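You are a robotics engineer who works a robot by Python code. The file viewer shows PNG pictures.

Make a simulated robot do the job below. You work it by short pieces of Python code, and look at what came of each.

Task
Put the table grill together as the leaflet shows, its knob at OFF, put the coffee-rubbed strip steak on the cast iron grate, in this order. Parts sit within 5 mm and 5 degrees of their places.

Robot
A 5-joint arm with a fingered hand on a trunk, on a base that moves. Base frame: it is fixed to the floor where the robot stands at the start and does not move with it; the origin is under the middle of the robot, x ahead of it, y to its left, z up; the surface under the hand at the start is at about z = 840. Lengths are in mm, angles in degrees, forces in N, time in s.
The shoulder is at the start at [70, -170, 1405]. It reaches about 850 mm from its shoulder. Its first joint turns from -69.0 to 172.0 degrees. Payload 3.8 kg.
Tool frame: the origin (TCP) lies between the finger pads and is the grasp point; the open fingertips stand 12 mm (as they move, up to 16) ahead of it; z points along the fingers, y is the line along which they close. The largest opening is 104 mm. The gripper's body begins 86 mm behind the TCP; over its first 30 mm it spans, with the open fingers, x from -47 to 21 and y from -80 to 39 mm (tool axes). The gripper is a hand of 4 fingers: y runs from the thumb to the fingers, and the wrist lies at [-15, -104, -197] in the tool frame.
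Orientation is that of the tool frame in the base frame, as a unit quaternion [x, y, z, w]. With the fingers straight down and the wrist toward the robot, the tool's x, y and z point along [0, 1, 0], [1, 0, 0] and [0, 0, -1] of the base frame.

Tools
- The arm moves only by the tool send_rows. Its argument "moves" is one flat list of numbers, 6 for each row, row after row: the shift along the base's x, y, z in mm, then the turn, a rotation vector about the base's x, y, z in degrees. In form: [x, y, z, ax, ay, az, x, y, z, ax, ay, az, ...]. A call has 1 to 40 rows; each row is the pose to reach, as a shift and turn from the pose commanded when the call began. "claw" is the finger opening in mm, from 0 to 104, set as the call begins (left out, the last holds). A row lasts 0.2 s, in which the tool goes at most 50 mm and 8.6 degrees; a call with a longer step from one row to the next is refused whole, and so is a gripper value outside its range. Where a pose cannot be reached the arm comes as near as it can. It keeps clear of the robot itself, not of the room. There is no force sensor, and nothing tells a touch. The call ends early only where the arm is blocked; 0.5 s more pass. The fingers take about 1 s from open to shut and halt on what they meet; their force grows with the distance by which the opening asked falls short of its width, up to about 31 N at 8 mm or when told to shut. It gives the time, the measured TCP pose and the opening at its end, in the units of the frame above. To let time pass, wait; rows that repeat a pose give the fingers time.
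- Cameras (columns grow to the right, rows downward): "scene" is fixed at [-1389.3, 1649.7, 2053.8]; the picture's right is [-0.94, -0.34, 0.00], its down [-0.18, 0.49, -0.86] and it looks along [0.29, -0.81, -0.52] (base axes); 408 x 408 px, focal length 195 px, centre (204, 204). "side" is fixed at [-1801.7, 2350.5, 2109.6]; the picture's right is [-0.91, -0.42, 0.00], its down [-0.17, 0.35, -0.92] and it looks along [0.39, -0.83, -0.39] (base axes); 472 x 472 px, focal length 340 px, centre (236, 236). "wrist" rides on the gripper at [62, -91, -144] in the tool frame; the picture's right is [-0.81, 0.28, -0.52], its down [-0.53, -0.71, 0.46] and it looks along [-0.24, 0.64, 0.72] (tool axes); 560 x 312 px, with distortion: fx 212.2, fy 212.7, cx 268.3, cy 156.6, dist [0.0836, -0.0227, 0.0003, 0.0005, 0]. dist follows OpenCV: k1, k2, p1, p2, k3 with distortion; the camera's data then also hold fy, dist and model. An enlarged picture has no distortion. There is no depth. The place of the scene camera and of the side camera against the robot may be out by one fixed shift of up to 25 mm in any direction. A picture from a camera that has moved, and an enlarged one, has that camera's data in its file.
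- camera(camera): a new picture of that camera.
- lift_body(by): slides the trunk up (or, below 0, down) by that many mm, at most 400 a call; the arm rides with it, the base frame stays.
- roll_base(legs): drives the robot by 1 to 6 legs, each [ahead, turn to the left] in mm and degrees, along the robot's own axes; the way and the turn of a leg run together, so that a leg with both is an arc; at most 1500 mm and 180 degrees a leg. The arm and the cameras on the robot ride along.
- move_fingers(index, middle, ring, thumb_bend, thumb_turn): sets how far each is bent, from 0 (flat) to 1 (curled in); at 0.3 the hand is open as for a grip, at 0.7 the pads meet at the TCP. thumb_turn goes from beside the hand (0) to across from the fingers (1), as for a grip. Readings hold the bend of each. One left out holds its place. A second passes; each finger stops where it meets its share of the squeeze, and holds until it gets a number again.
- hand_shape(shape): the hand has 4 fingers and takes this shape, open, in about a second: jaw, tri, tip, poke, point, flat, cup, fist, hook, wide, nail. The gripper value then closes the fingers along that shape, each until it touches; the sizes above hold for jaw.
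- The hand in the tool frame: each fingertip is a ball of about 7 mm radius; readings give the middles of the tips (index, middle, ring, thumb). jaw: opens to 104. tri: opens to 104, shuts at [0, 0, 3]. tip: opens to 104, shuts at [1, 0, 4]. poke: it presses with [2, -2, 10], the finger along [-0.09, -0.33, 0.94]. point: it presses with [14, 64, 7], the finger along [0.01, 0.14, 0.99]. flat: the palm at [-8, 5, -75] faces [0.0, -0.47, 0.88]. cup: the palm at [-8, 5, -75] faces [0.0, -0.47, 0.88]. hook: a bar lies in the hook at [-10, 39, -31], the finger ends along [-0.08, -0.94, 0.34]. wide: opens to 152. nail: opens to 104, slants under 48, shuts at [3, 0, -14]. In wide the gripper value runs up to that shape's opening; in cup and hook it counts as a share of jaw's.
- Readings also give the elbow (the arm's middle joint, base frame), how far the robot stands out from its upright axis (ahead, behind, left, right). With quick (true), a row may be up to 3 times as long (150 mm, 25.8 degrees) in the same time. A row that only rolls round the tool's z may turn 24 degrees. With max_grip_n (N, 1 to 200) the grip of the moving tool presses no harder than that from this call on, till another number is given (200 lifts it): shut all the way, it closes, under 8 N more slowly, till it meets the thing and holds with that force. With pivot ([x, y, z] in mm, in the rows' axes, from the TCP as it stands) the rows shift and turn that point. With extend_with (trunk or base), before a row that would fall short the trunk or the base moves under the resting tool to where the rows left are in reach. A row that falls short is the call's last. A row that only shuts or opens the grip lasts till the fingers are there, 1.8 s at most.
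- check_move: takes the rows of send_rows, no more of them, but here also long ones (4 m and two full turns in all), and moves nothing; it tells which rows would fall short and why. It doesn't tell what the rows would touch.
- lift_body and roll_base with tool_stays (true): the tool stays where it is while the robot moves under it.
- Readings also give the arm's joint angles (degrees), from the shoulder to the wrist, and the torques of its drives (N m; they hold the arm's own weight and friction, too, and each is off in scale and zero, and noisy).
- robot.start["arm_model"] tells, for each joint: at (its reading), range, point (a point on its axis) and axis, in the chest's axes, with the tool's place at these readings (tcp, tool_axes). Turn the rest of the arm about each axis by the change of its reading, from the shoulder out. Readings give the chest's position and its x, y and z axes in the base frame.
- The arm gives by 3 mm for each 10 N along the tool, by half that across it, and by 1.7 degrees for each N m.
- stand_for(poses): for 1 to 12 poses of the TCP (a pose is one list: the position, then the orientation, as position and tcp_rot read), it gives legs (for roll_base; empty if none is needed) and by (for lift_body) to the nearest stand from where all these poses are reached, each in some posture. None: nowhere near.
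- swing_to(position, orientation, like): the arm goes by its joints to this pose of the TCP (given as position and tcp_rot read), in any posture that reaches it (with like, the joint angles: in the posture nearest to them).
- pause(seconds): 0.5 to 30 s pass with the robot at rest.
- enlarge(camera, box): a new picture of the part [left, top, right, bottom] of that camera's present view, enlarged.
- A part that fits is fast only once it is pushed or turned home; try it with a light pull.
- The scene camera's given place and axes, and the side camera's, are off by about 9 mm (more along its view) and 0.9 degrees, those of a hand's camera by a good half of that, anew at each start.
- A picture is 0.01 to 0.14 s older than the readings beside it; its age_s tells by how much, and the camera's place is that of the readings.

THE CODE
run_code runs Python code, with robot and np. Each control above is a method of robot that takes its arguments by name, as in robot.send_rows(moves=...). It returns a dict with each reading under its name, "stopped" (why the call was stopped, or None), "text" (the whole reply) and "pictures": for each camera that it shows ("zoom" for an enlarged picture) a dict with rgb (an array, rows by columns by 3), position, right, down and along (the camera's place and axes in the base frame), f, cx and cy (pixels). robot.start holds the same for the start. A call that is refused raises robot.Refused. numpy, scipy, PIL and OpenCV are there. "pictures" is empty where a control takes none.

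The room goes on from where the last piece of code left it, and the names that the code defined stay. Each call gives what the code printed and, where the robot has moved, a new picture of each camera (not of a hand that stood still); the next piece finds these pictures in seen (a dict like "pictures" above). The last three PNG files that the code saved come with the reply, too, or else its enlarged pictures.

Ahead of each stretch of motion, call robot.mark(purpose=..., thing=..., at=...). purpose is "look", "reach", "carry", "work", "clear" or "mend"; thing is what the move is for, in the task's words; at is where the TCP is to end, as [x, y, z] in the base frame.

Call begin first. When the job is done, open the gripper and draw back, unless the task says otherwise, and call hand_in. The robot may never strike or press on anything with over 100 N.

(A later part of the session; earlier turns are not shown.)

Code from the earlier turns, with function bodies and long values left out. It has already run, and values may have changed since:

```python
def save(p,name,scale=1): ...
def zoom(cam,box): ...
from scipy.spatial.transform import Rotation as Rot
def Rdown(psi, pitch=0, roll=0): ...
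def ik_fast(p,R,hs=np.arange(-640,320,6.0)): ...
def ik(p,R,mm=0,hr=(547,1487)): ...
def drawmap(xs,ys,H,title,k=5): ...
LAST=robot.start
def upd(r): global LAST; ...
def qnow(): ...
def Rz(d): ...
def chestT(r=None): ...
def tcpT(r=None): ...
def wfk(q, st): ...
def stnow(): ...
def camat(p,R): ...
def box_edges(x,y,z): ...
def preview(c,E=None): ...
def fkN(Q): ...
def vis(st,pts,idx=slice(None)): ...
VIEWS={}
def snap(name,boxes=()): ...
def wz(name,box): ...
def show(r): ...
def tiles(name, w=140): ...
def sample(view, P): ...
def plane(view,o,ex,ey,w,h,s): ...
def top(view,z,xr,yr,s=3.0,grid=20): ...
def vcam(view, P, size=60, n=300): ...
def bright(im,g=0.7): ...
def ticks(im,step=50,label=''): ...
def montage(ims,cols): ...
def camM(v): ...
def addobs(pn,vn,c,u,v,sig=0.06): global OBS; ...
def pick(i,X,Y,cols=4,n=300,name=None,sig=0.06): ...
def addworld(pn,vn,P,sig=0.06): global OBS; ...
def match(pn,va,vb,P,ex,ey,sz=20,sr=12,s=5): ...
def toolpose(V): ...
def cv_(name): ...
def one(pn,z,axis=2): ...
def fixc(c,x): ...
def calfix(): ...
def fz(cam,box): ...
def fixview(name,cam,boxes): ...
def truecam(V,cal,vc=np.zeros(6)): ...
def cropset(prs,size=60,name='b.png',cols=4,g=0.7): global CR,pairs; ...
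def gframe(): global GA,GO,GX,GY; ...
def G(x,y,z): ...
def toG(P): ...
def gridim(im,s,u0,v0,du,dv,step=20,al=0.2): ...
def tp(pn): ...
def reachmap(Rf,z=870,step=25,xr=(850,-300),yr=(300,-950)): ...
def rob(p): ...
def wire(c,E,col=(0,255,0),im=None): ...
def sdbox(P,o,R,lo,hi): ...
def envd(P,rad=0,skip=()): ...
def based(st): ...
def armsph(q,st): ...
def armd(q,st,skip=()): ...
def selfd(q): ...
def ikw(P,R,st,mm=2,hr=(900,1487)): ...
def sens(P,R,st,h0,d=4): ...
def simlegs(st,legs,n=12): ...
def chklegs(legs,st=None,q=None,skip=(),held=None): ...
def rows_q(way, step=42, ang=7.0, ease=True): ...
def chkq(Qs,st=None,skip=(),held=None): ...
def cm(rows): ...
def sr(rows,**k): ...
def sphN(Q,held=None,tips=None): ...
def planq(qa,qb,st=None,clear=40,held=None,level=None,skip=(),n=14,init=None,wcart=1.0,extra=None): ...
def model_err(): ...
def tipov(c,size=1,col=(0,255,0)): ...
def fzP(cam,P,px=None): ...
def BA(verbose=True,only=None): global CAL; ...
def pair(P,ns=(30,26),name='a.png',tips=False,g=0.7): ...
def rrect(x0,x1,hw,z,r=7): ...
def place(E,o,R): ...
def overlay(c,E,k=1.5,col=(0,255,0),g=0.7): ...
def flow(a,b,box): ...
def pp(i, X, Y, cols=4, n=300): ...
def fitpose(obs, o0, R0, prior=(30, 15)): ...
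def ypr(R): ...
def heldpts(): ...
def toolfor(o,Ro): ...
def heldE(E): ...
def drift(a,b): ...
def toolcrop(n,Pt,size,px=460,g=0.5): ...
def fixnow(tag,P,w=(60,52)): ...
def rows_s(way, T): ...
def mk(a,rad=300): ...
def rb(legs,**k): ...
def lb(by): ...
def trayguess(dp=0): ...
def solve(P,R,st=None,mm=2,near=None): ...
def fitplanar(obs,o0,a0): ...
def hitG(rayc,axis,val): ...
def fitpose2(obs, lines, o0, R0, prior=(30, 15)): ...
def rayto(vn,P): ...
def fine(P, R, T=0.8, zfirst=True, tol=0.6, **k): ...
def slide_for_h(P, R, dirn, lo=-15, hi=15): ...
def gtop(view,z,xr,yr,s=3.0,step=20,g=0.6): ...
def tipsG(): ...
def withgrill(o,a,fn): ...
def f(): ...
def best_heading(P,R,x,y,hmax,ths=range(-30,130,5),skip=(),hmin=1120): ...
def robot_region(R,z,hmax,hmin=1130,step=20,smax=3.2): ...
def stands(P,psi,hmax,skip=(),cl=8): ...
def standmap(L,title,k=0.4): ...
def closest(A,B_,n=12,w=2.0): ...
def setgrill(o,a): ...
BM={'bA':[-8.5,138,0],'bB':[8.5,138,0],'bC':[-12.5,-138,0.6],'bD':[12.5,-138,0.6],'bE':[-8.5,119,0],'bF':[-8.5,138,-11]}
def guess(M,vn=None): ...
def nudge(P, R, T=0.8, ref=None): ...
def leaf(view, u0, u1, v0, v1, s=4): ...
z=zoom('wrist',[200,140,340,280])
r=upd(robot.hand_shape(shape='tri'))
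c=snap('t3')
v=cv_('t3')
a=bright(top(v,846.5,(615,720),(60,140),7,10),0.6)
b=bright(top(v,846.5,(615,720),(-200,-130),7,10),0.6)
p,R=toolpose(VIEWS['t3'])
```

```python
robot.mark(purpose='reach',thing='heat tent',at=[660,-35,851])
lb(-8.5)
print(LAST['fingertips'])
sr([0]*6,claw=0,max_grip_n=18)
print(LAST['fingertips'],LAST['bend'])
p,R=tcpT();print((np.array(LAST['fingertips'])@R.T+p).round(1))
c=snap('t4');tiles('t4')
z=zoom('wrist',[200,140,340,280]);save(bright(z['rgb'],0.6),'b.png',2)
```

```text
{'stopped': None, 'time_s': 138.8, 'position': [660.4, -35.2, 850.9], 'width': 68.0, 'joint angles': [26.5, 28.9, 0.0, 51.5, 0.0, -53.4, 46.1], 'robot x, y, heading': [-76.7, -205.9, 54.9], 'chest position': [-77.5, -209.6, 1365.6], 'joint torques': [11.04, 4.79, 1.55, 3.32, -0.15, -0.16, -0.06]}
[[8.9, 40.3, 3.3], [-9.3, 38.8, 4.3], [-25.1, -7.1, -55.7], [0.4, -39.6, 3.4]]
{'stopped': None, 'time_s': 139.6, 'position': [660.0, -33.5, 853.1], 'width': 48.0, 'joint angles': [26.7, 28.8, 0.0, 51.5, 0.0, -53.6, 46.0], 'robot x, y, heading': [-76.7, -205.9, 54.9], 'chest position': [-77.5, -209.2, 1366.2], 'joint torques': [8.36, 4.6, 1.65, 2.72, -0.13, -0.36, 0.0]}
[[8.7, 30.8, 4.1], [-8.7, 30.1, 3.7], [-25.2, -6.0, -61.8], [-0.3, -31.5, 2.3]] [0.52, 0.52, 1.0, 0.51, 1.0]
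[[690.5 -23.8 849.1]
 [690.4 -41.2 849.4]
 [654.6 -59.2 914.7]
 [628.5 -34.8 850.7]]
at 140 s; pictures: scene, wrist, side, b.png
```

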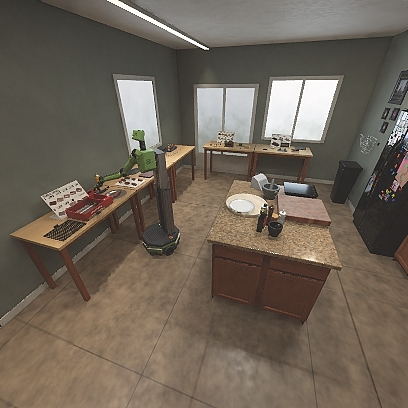

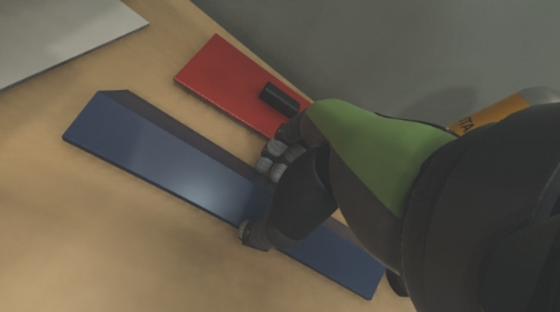

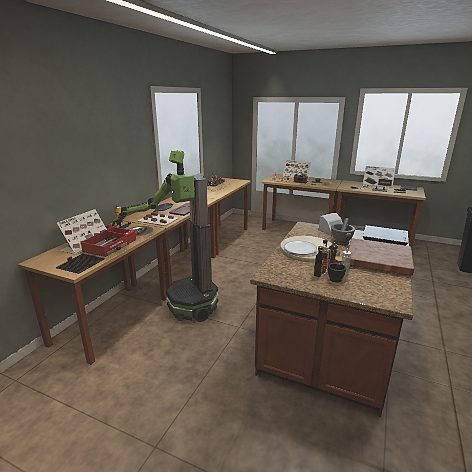

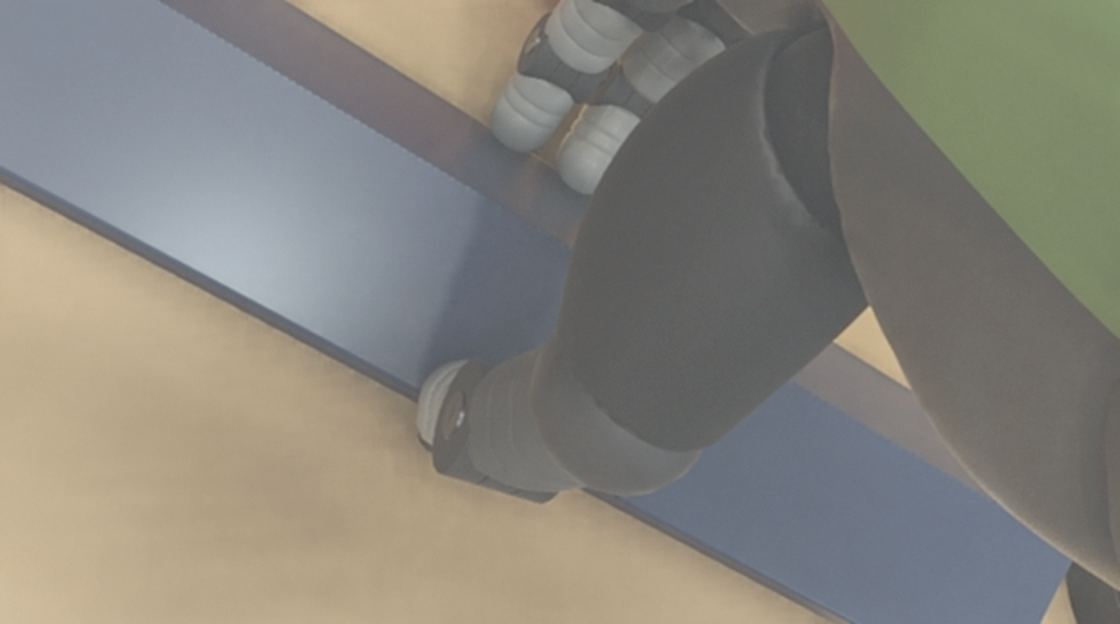

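```python
def jac(q=None,st=None,pt=np.zeros(3)):
    q=qnow() if q is None else q;st=stnow() if st is None else st;J=[];p,R=wfk(q,st)
    for k in range(5):
        d=np.zeros(5);d[k]=0.01;p2,R2=wfk(q+d,st);J.append(np.r_[((p2+R2@pt)-(p+R@pt))/np.radians(0.01)/1000,Rot.from_matrix(R2@R.T).as_rotvec()/np.radians(0.01)])
    return np.array(J)
J=jac();print(J.round(3))
free=np.array([12.94,6.77,5.02,0.29,-0.02])
for nm,t in (('touch',[11.04,4.79,3.32,-0.16,-0.06]),('shut',[8.36,4.6,2.72,-0.36,0]),('nail touch',[10.27,3.34,2.77,0.41,0]),('nail reopen',[7.06,5.55,1.34,-0.43,-0.03])):
    F=np.linalg.lstsq(J[:4,:3],-(np.array(t)-free)[:4],rcond=None)[0];print(nm,F.round(1))
print(BM)
print(LAST['text'])
v=cv_('t4')
a=bright(top(v,846.5,(615,720),(60,140),7,10),0.6);b=bright(top(v,846.5,(615,720),(-200,-130),7,10),0.6)
save(np.hstack([a,b]),'a.png')
```

```text
[[ 0.29  0.42  0.49  0.82 -0.57  0.  ]
 [ 0.47 -0.51  0.3  -0.51 -0.73 -0.45]
 [ 0.1   0.3   0.33  0.59 -0.68  0.43]
 [ 0.13  0.16  0.08  0.59 -0.68  0.43]
 [ 0.01  0.04  0.01  0.6   0.02 -0.8 ]]
touch [-0.3 -1.   5.3]
shut [1.8 1.2 6.5]
nail touch [-3.9 -3.8 11.1]
nail reopen [-2.   2.  10.9]
{'bA': [-8.5, 138, 0], 'bB': [8.5, 138, 0], 'bC': [-12.5, -138, 0.6], 'bD': [12.5, -138, 0.6], 'bE': [-8.5, 119, 0], 'bF': [-8.5, 138, -11]}
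time_s: 139.6
position: [660.0, -33.5, 853.1]
tcp_rot: [0.696, 0.718, 0.003, -0.001]
width: 48.0
shape: tri
bend: [0.52, 0.52, 1.0, 0.51, 1.0]
fingertips: [[8.7, 30.8, 4.1], [-8.7, 30.1, 3.7], [-25.2, -6.0, -61.8], [-0.3, -31.5, 2.3]]
joint angles: [26.7, 28.8, 0.0, 51.5, 0.0, -53.6, 46.0]
joint torques: [8.36, 4.6, 1.65, 2.72, -0.13, -0.36, 0.0]
elbow: [326.4, -210.7, 1114.7]
joints allow a turn about the tool's z of: [0.0, 0.0]
trunk travel left (down, up): [-817.0, 123.0]
robot x, y, heading: [-76.7, -205.9, 54.9]
stands out: [613.0, 272.0, 309.0, 567.0]
chest position: [-77.5, -209.2, 1366.2]
chest axes: [[0.5726, 0.8198, 0.0009], [-0.8198, 0.5726, -0.0007], [-0.0011, -0.0003, 1.0]]
at 140 s; pictures: a.png
```

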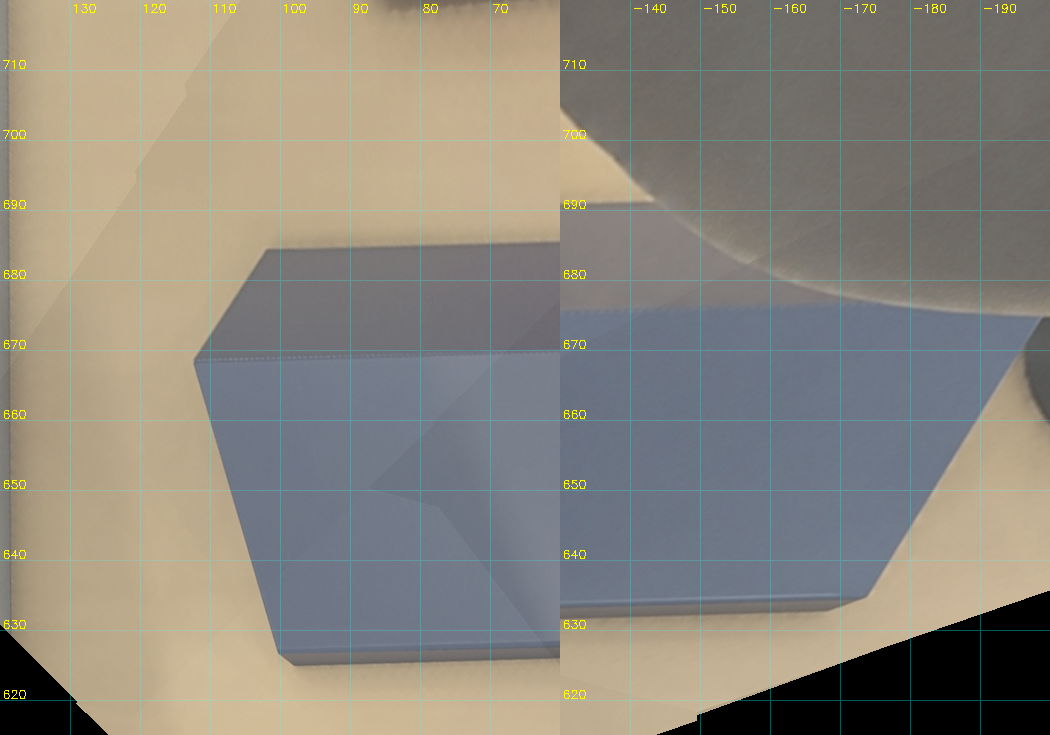

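```python
robot.mark(purpose='carry',thing='heat tent',at=[float(x) for x in G(129,-148,909)])
lb(10)
print(LAST['fingertips'],LAST['bend'])
c=snap('t5');tiles('t5');v=cv_('t5')
p,R=toolpose(VIEWS['t5']);p4,R4=toolpose(VIEWS['t4']);zz=846.5+p[2]-p4[2];print(zz)
a=bright(top(v,zz,(615,720),(60,140),7,10),0.6);b=bright(top(v,zz,(615,720),(-200,-130),7,10),0.6)
save(np.hstack([a,b]),'a.png')
z=zoom('wrist',[200,140,340,280]);save(bright(z['rgb'],0.6),'b.png',2)
```

```text
{'stopped': None, 'time_s': 140.4, 'position': [660.3, -36.0, 859.9], 'width': 37.3, 'joint angles': [26.4, 28.9, 0.0, 52.0, 0.0, -53.9, 46.1], 'robot x, y, heading': [-76.7, -205.9, 54.9], 'chest position': [-77.8, -207.8, 1374.2], 'joint torques': [11.34, 6.51, 1.63, 4.53, -0.14, -0.02, 0.02]}
[[7.9, 25.0, 2.9], [-9.2, 26.2, 2.4], [-24.4, -5.8, -58.4], [0.2, -23.6, 2.8]] [0.57, 0.56, 0.98, 0.57, 1.0]
851.9946049078134
at 140 s; pictures: scene, wrist, side, a.png, b.png
```

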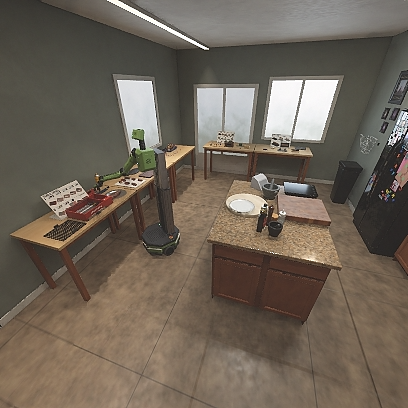

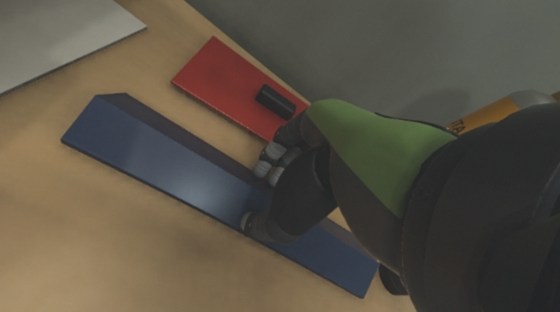

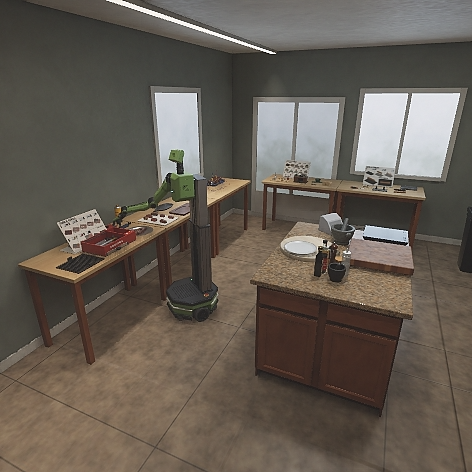

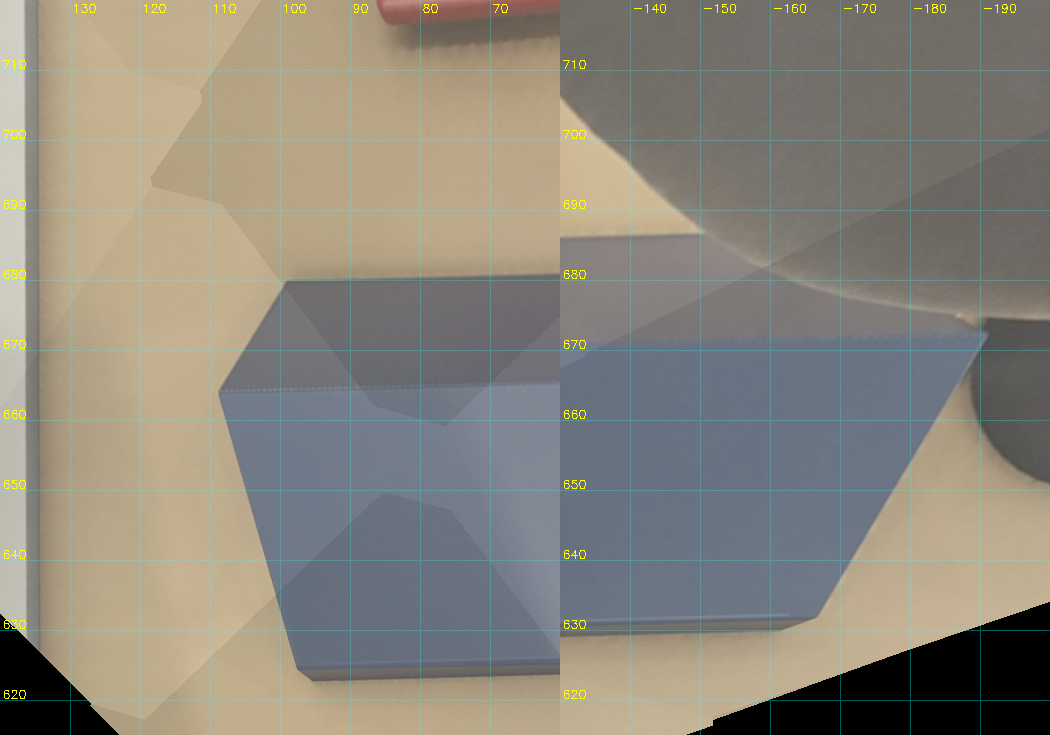

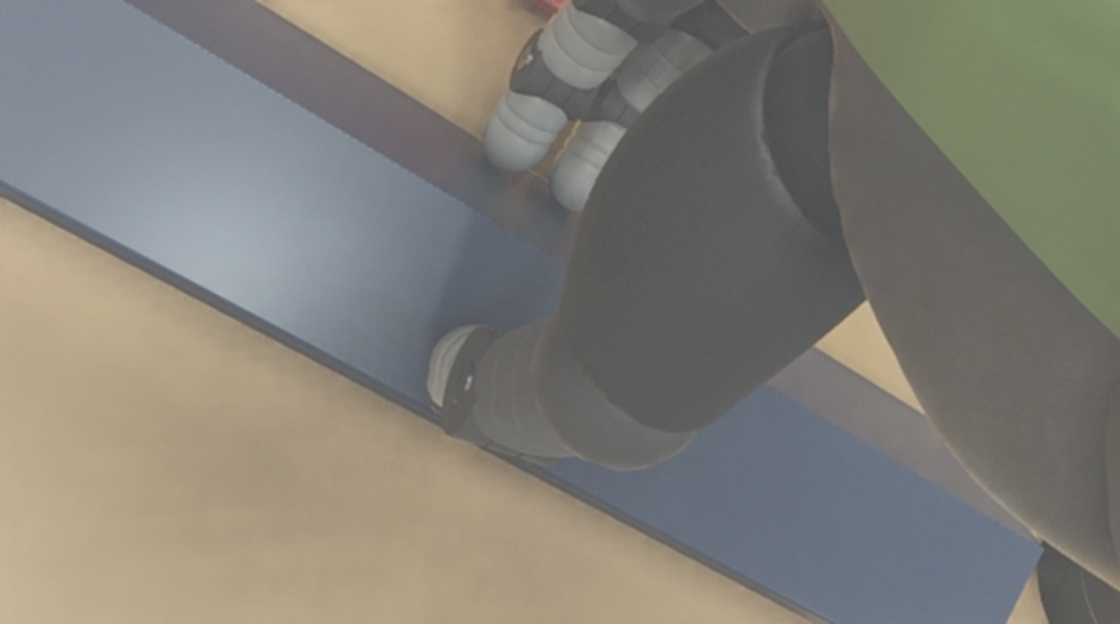

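```python
robot.mark(purpose='mend',thing='heat tent',at=[659,-36,850])
sr([0]*6,claw=63,max_grip_n=12)
print(LAST['fingertips'])
def force(free):
    t=np.array(LAST['joint torques'])[[0,1,3,5,6]];return np.linalg.lstsq(jac()[:4,:3],-(t-np.array(free))[:4],rcond=None)[0].round(1)
def tipsW():
    p,R=tcpT();return (np.array(LAST['fingertips'])@R.T+p).round(1)
lb(843.8-tcpT()[0][2])
print(tipsW(),force(free),ypr(tcpT()[1]@Rdown(0,0,0).T))
c=snap('t6');v=cv_('t6');tiles('t6');v=cv_('t6')
a=bright(top(v,846.5,(615,720),(60,140),7,10),0.6);b=bright(top(v,846.5,(615,720),(-200,-130),7,10),0.6)
save(np.hstack([a,b]),'a.png')
z=zoom('wrist',[200,140,340,280]);save(bright(z['rgb'],0.6),'b.png',2)
```

```text
{'stopped': None, 'time_s': 141.4, 'position': [658.5, -35.8, 858.4], 'width': 61.8, 'joint angles': [26.4, 28.9, 0.0, 51.9, 0.0, -53.9, 46.1], 'robot x, y, heading': [-76.7, -205.9, 54.9], 'chest position': [-77.5, -207.7, 1374.2], 'joint torques': [13.27, 6.38, 1.43, 5.13, -0.14, 0.3, -0.01]}
[[8.8, 38.2, 4.1], [-8.6, 38.0, 4.2], [-25.0, -6.9, -55.0], [0.3, -39.9, 3.2]]
{'stopped': None, 'time_s': 142.3, 'position': [660.5, -35.1, 850.9], 'width': 61.8, 'joint angles': [26.7, 29.0, 0.0, 52.4, 0.0, -54.6, 46.0], 'robot x, y, heading': [-76.7, -205.9, 54.9], 'chest position': [-78.8, -209.2, 1358.5], 'joint torques': [8.1, 2.8, 1.45, 2.52, -0.13, -0.07, -0.01]}
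[[698.  -25.9 847.4]
 [698.  -42.8 847.7]
 [654.2 -60.4 905.9]
 [620.8 -37.2 847.7]] [ 0.8 -1.4  9.8] [ 1.62 -0.08  0.08]
at 142 s; pictures: scene, wrist, side, a.png, b.png
```

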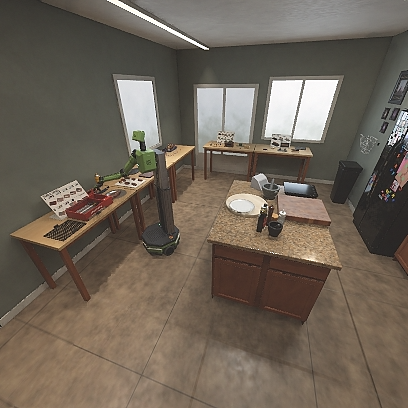

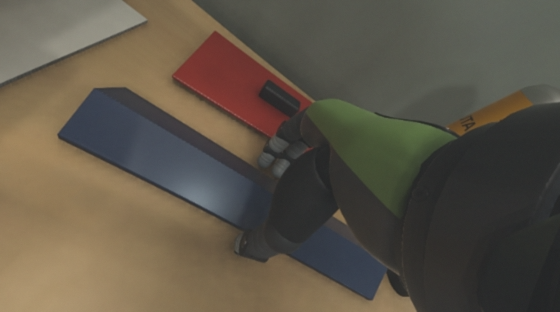

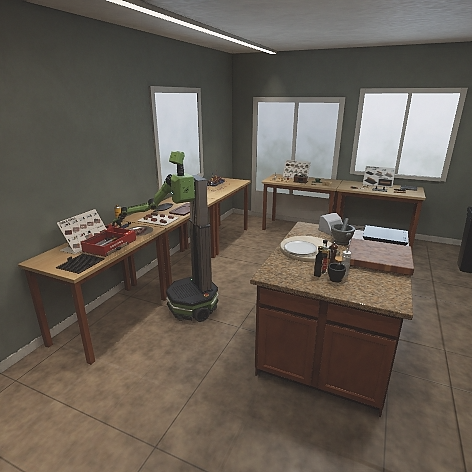

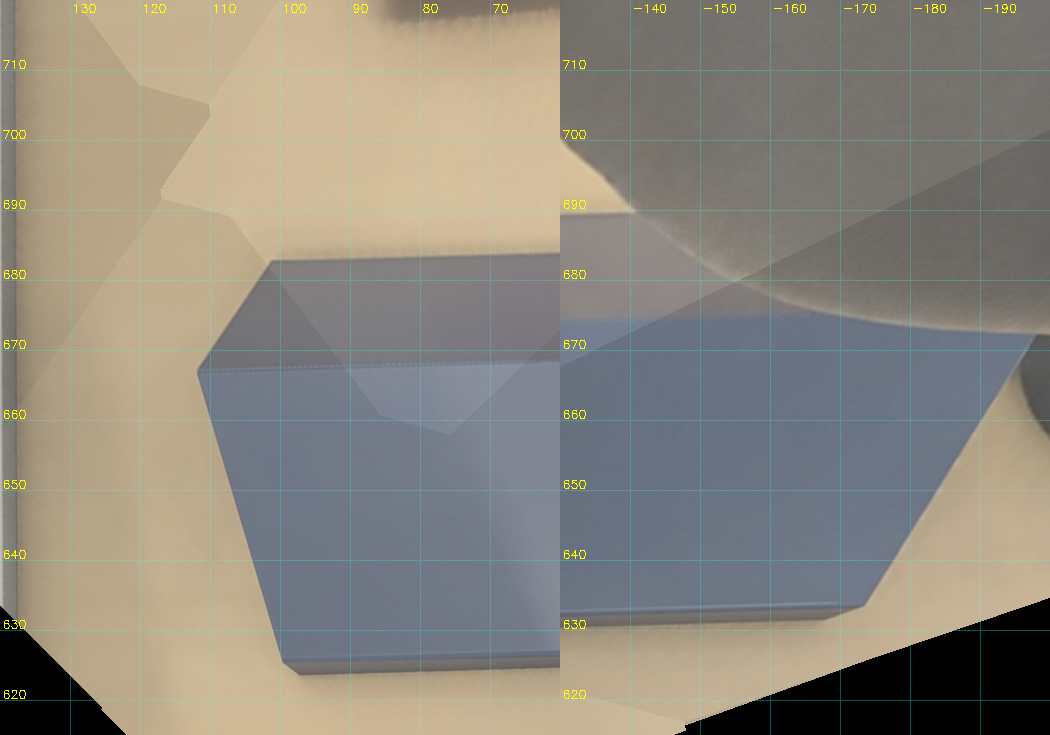

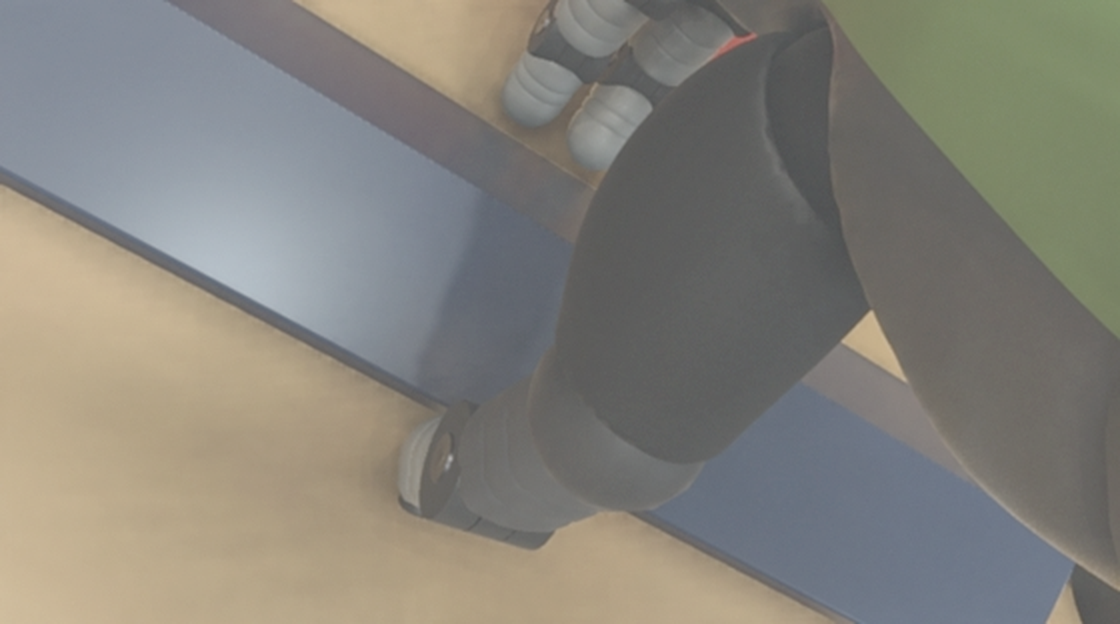

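```python
sr([0]*6,claw=53,max_grip_n=10)
print(LAST['fingertips']);print(tipsW(),force(free),ypr(tcpT()[1]@Rdown(0,0,0).T))
c=snap('t7');tiles('t7');v=cv_('t7')
a=bright(top(v,846.5,(615,720),(60,140),7,10),0.6);b=bright(top(v,846.5,(615,720),(-200,-130),7,10),0.6)
save(np.hstack([a,b]),'a.png')
z=zoom('wrist',[225,140,315,260]);save(bright(z['rgb'],0.6),'b.png',2)
print(toolpose(VIEWS['t7'])[0])
```

```text
{'stopped': None, 'time_s': 143.2, 'position': [660.0, -32.7, 851.2], 'width': 52.2, 'joint angles': [26.8, 28.9, 0.0, 52.4, 0.0, -54.6, 46.1], 'robot x, y, heading': [-76.7, -205.9, 54.9], 'chest position': [-79.3, -209.4, 1358.5], 'joint torques': [7.31, 2.49, 1.43, 1.83, -0.14, -0.24, -0.06]}
[[8.4, 33.3, 3.5], [-8.8, 31.3, 3.1], [-25.1, -6.4, -59.6], [-1.3, -34.8, 2.6]]
[[693.1 -23.4 847.8]
 [691.5 -40.6 848.2]
 [654.1 -58.1 910.7]
 [625.3 -35.  848.5]] [ 0.3 -1.3 11.7] [ 1.62 -0.16  0.16]
[660.51 -33.66 851.79]
at 143 s; pictures: scene, wrist, side, a.png, b.png
```

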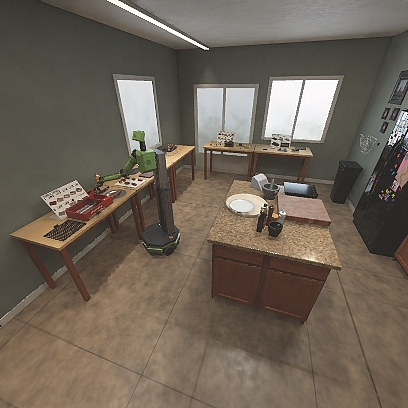

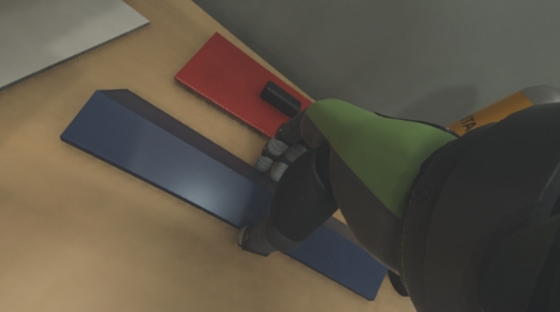

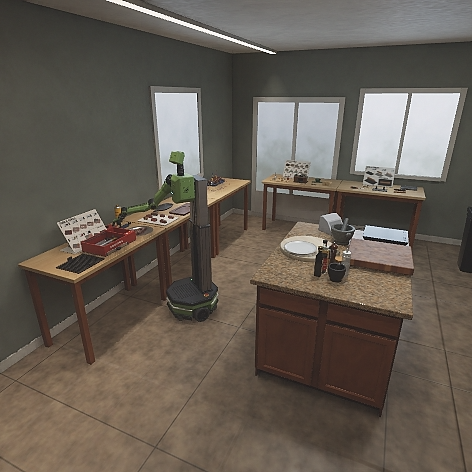

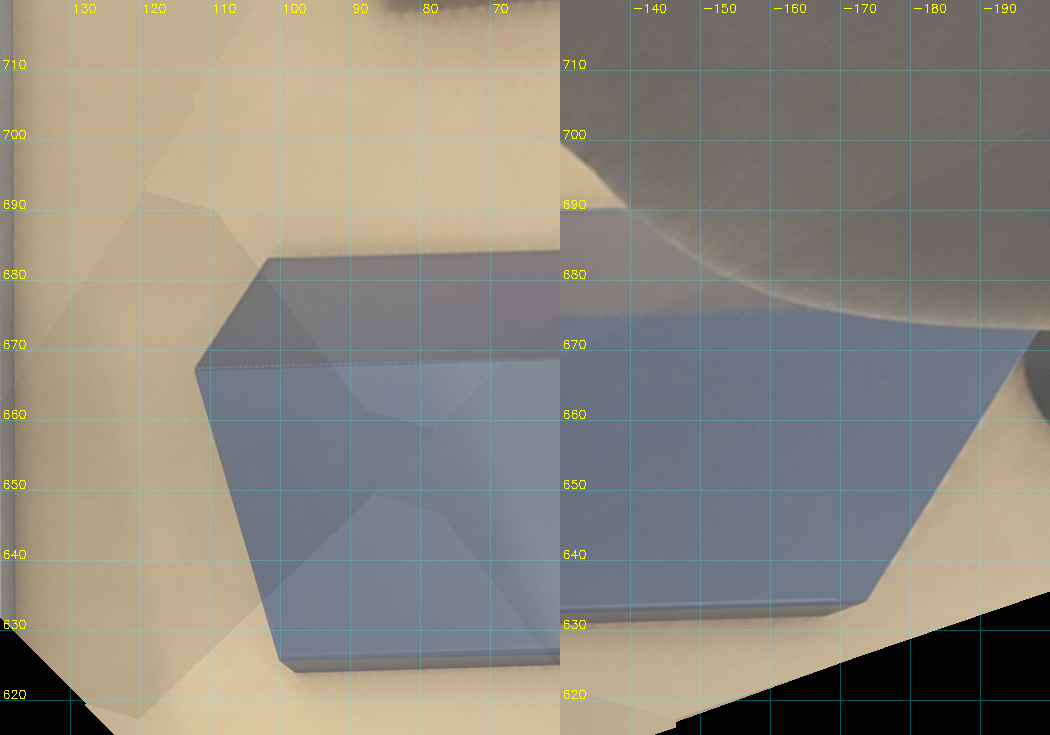

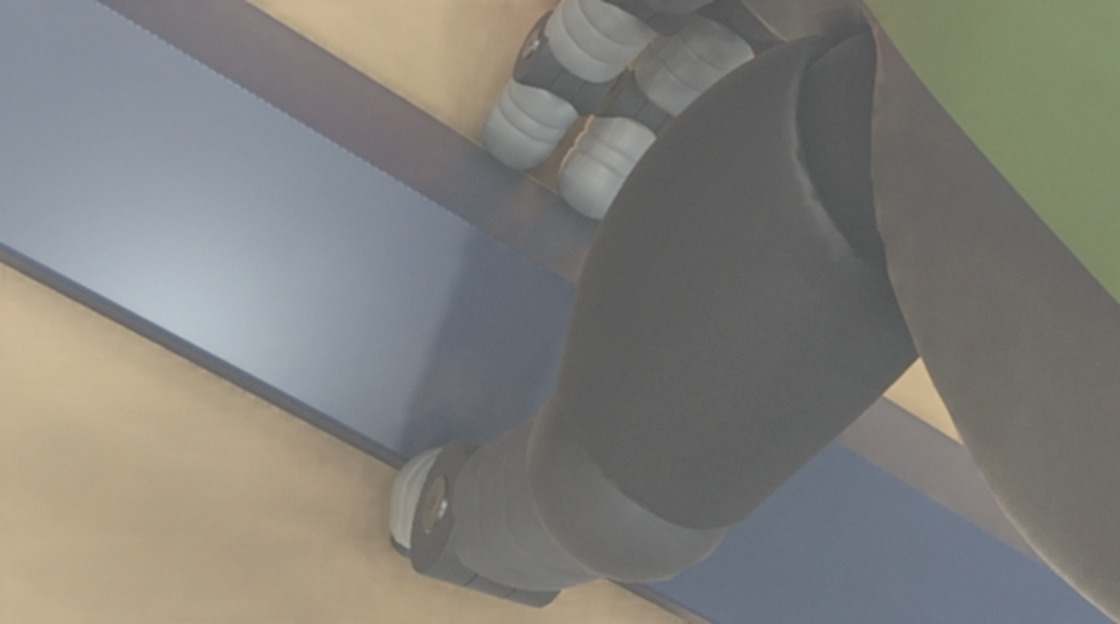

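```python
sr([0]*6,claw=48,max_grip_n=10)
print(LAST['fingertips']);print(tipsW(),force(free),ypr(tcpT()[1]@Rdown(0,0,0).T))
c=snap('t8');tiles('t8');v=cv_('t8')
z=zoom('wrist',[225,140,315,260]);save(bright(z['rgb'],0.6),'b.png',2)
print(toolpose(VIEWS['t8'])[0])
```

```text
{'stopped': None, 'time_s': 143.7, 'position': [660.2, -32.6, 851.2], 'width': 52.0, 'joint angles': [26.8, 28.9, 0.0, 52.3, 0.0, -54.6, 46.1], 'robot x, y, heading': [-76.7, -205.9, 54.9], 'chest position': [-79.3, -209.2, 1360.2], 'joint torques': [7.1, 2.46, 1.42, 1.93, -0.14, -0.24, -0.08]}
[[8.4, 33.3, 3.5], [-9.6, 31.2, 4.3], [-24.7, -6.0, -61.5], [-1.3, -34.8, 2.6]]
[[693.3 -23.3 847.8]
 [691.7 -41.3 847. ]
 [654.7 -57.6 912.6]
 [625.5 -34.9 848.5]] [ 1.  -1.  11.3] [ 1.62 -0.16  0.16]
[660.65 -33.57 851.84]
at 144 s; pictures: scene, wrist, side, b.png
```

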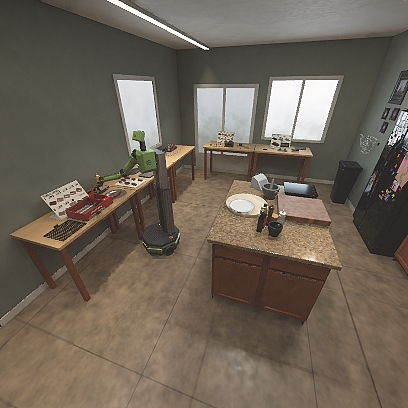

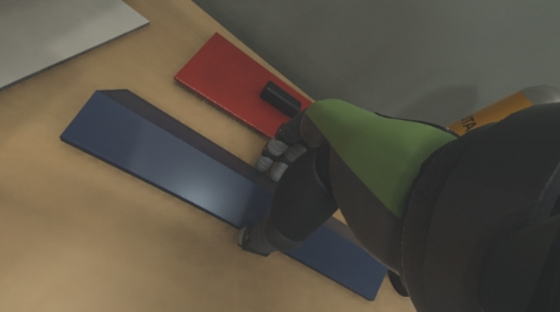

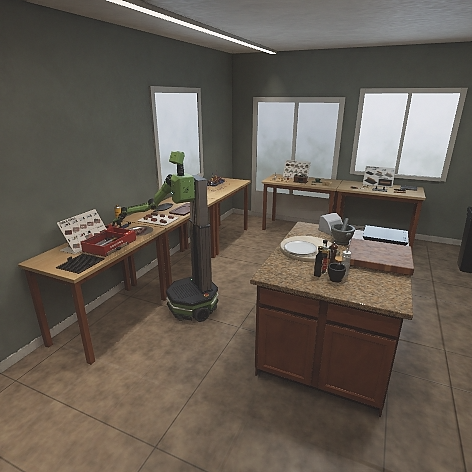

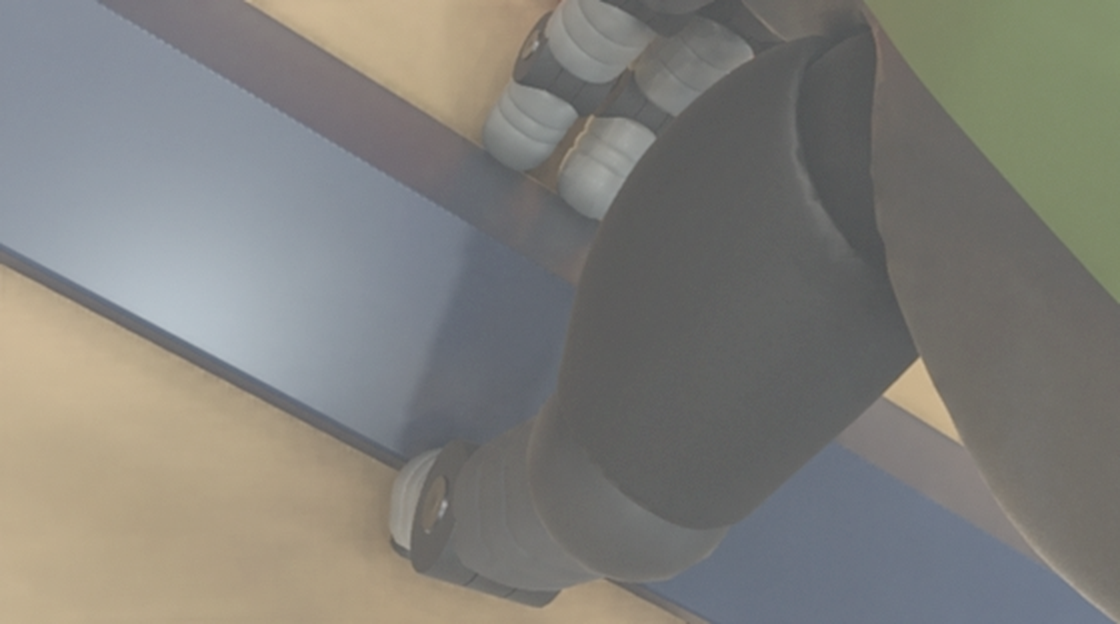

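```python
robot.mark(purpose='carry',thing='heat tent',at=[float(x) for x in G(129,-148,909)])
lb(15)
print(LAST['fingertips']);print(tipsW(),force(free),ypr(tcpT()[1]@Rdown(0,0,0).T))
c=snap('t9');tiles('t9');v=cv_('t9')
p,R=toolpose(VIEWS['t9']);p4,R4=toolpose(VIEWS['t8']);zz=846.5+p[2]-p4[2];print(zz,p)
a=bright(top(v,zz,(615,720),(60,140),7,10),0.6);b=bright(top(v,zz,(615,720),(-200,-130),7,10),0.6)
save(np.hstack([a,b]),'a.png')
z=zoom('wrist',[225,140,315,260]);save(bright(z['rgb'],0.6),'b.png',2)
```

```text
{'stopped': None, 'time_s': 144.6, 'position': [658.6, -35.1, 858.4], 'width': 46.8, 'joint angles': [26.4, 28.9, 0.0, 52.2, 0.0, -54.2, 46.1], 'robot x, y, heading': [-76.7, -205.9, 54.9], 'chest position': [-77.1, -208.5, 1373.5], 'joint torques': [12.41, 7.2, 1.43, 5.14, -0.11, 0.21, 0.03]}
[[7.7, 31.1, 4.0], [-8.8, 30.5, 3.7], [-25.1, -7.3, -56.3], [-0.8, -31.4, 2.8]]
[[689.5 -26.5 854.4]
 [689.3 -43.  854.7]
 [652.  -60.4 914.7]
 [627.2 -36.8 855.6]] [ 1.3  1.3 -1.2] [1.62 0.   0.  ]
853.3539736390683 [659.3  -35.18 858.69]
at 145 s; pictures: scene, wrist, side, a.png, b.png
```

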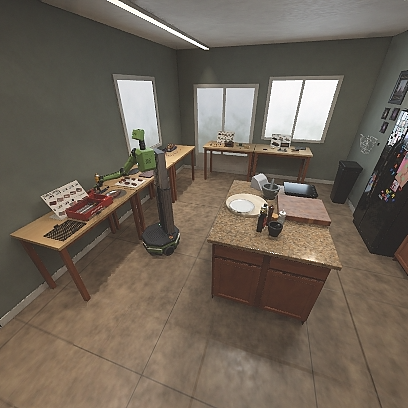

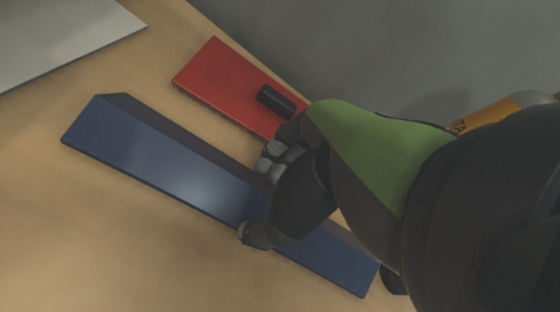

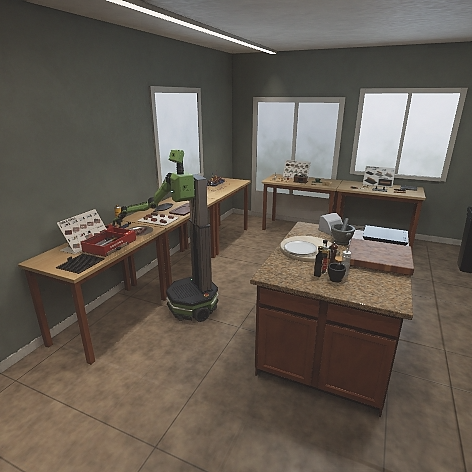

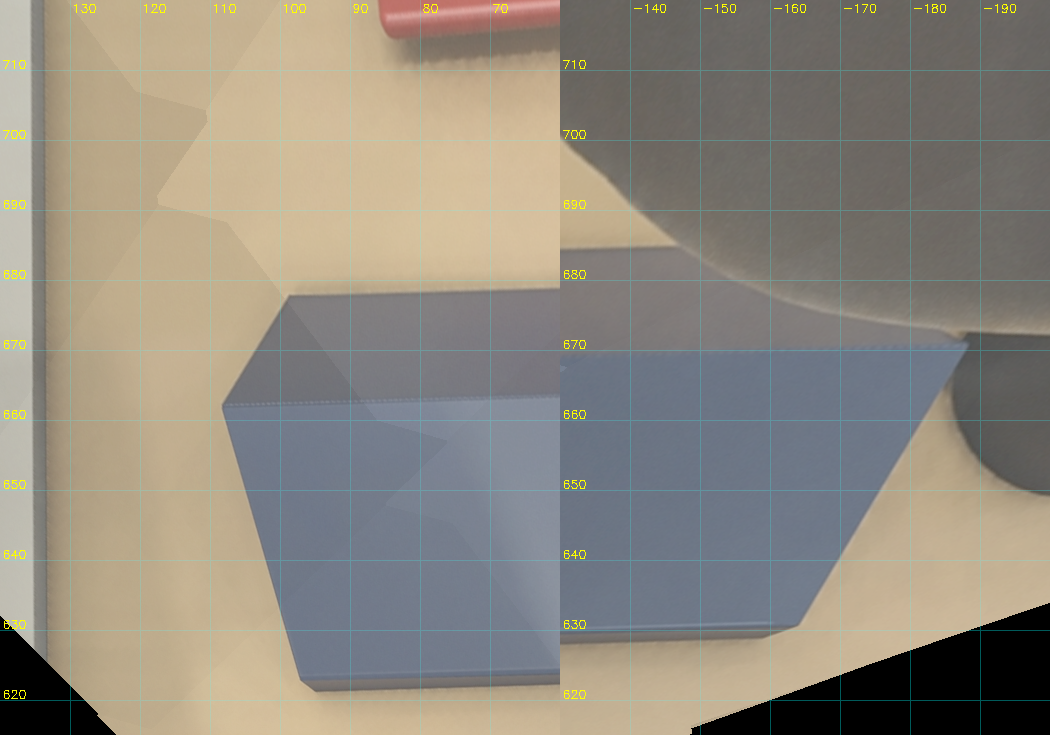

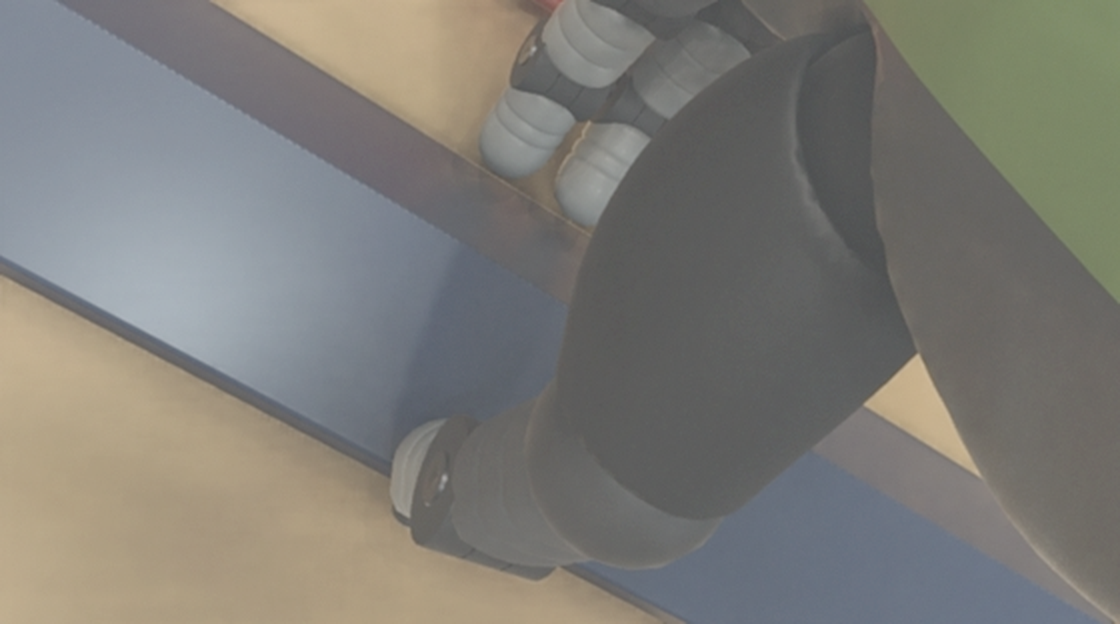

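```python
robot.mark(purpose='mend',thing='heat tent',at=[659,-36,838])
lb(16)
r=upd(robot.hand_shape(shape='nail'));show(r)
sr([0]*6,claw=60,max_grip_n=200);print(LAST['fingertips']);print(tipsW())
c=snap('u0');tiles('u0');v=cv_('u0')
a=bright(top(v,846.5,(615,720),(60,140),7,10),0.6);b=bright(top(v,846.5,(615,720),(-200,-130),7,10),0.6)
save(np.hstack([a,b]),'a.png');print(toolpose(VIEWS['u0'])[0])
z=zoom('wrist',[225,140,315,270]);save(bright(z['rgb'],0.5),'b.png',2)
z1=zoom('wrist',[255,135,305,180]);z2=zoom('wrist',[225,215,285,275]);save(np.vstack([bright(z1['rgb'],0.5),bright(z2['rgb'],0.5)]),'c.png',2)
```

```text
{'stopped': None, 'time_s': 145.5, 'position': [658.4, -35.4, 875.9], 'width': 47.2, 'joint angles': [26.1, 29.0, 0.0, 52.9, 0.0, -54.7, 46.2], 'robot x, y, heading': [-76.7, -205.9, 54.9], 'chest position': [-76.6, -208.3, 1388.5], 'joint torques': [13.45, 7.17, 1.39, 5.09, -0.14, 0.19, 0.0]}
{'stopped': None, 'time_s': 146.4, 'position': [658.6, -35.4, 875.8], 'width': 99.1, 'joint angles': [26.2, 29.0, 0.0, 52.6, 0.0, -54.5, 46.2], 'robot x, y, heading': [-76.7, -205.9, 54.9], 'chest position': [-76.9, -208.3, 1388.5], 'joint torques': [12.76, 6.8, 1.52, 4.95, -0.14, 0.31, 0.0]}
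{'stopped': None, 'time_s': 147.7, 'position': [658.6, -35.4, 875.6], 'width': 60.2, 'joint angles': [26.2, 29.0, 0.0, 52.6, 0.0, -54.5, 46.2], 'robot x, y, heading': [-76.7, -205.9, 54.9], 'chest position': [-76.9, -208.3, 1388.5], 'joint torques': [12.81, 6.87, 1.58, 4.93, -0.14, 0.28, -0.02]}
[[0.0, 37.0, -3.9], [-9.4, -2.5, -47.2], [-24.9, -6.8, -54.9], [-0.8, -38.3, -6.3]]
[[695.6 -34.3 879.5]
 [656.4 -44.7 922.8]
 [652.5 -60.3 930.6]
 [620.3 -37.3 881.9]]
[659.23 -36.12 875.72]
at 148 s; pictures: scene, wrist, side, a.png, b.png, c.png
```

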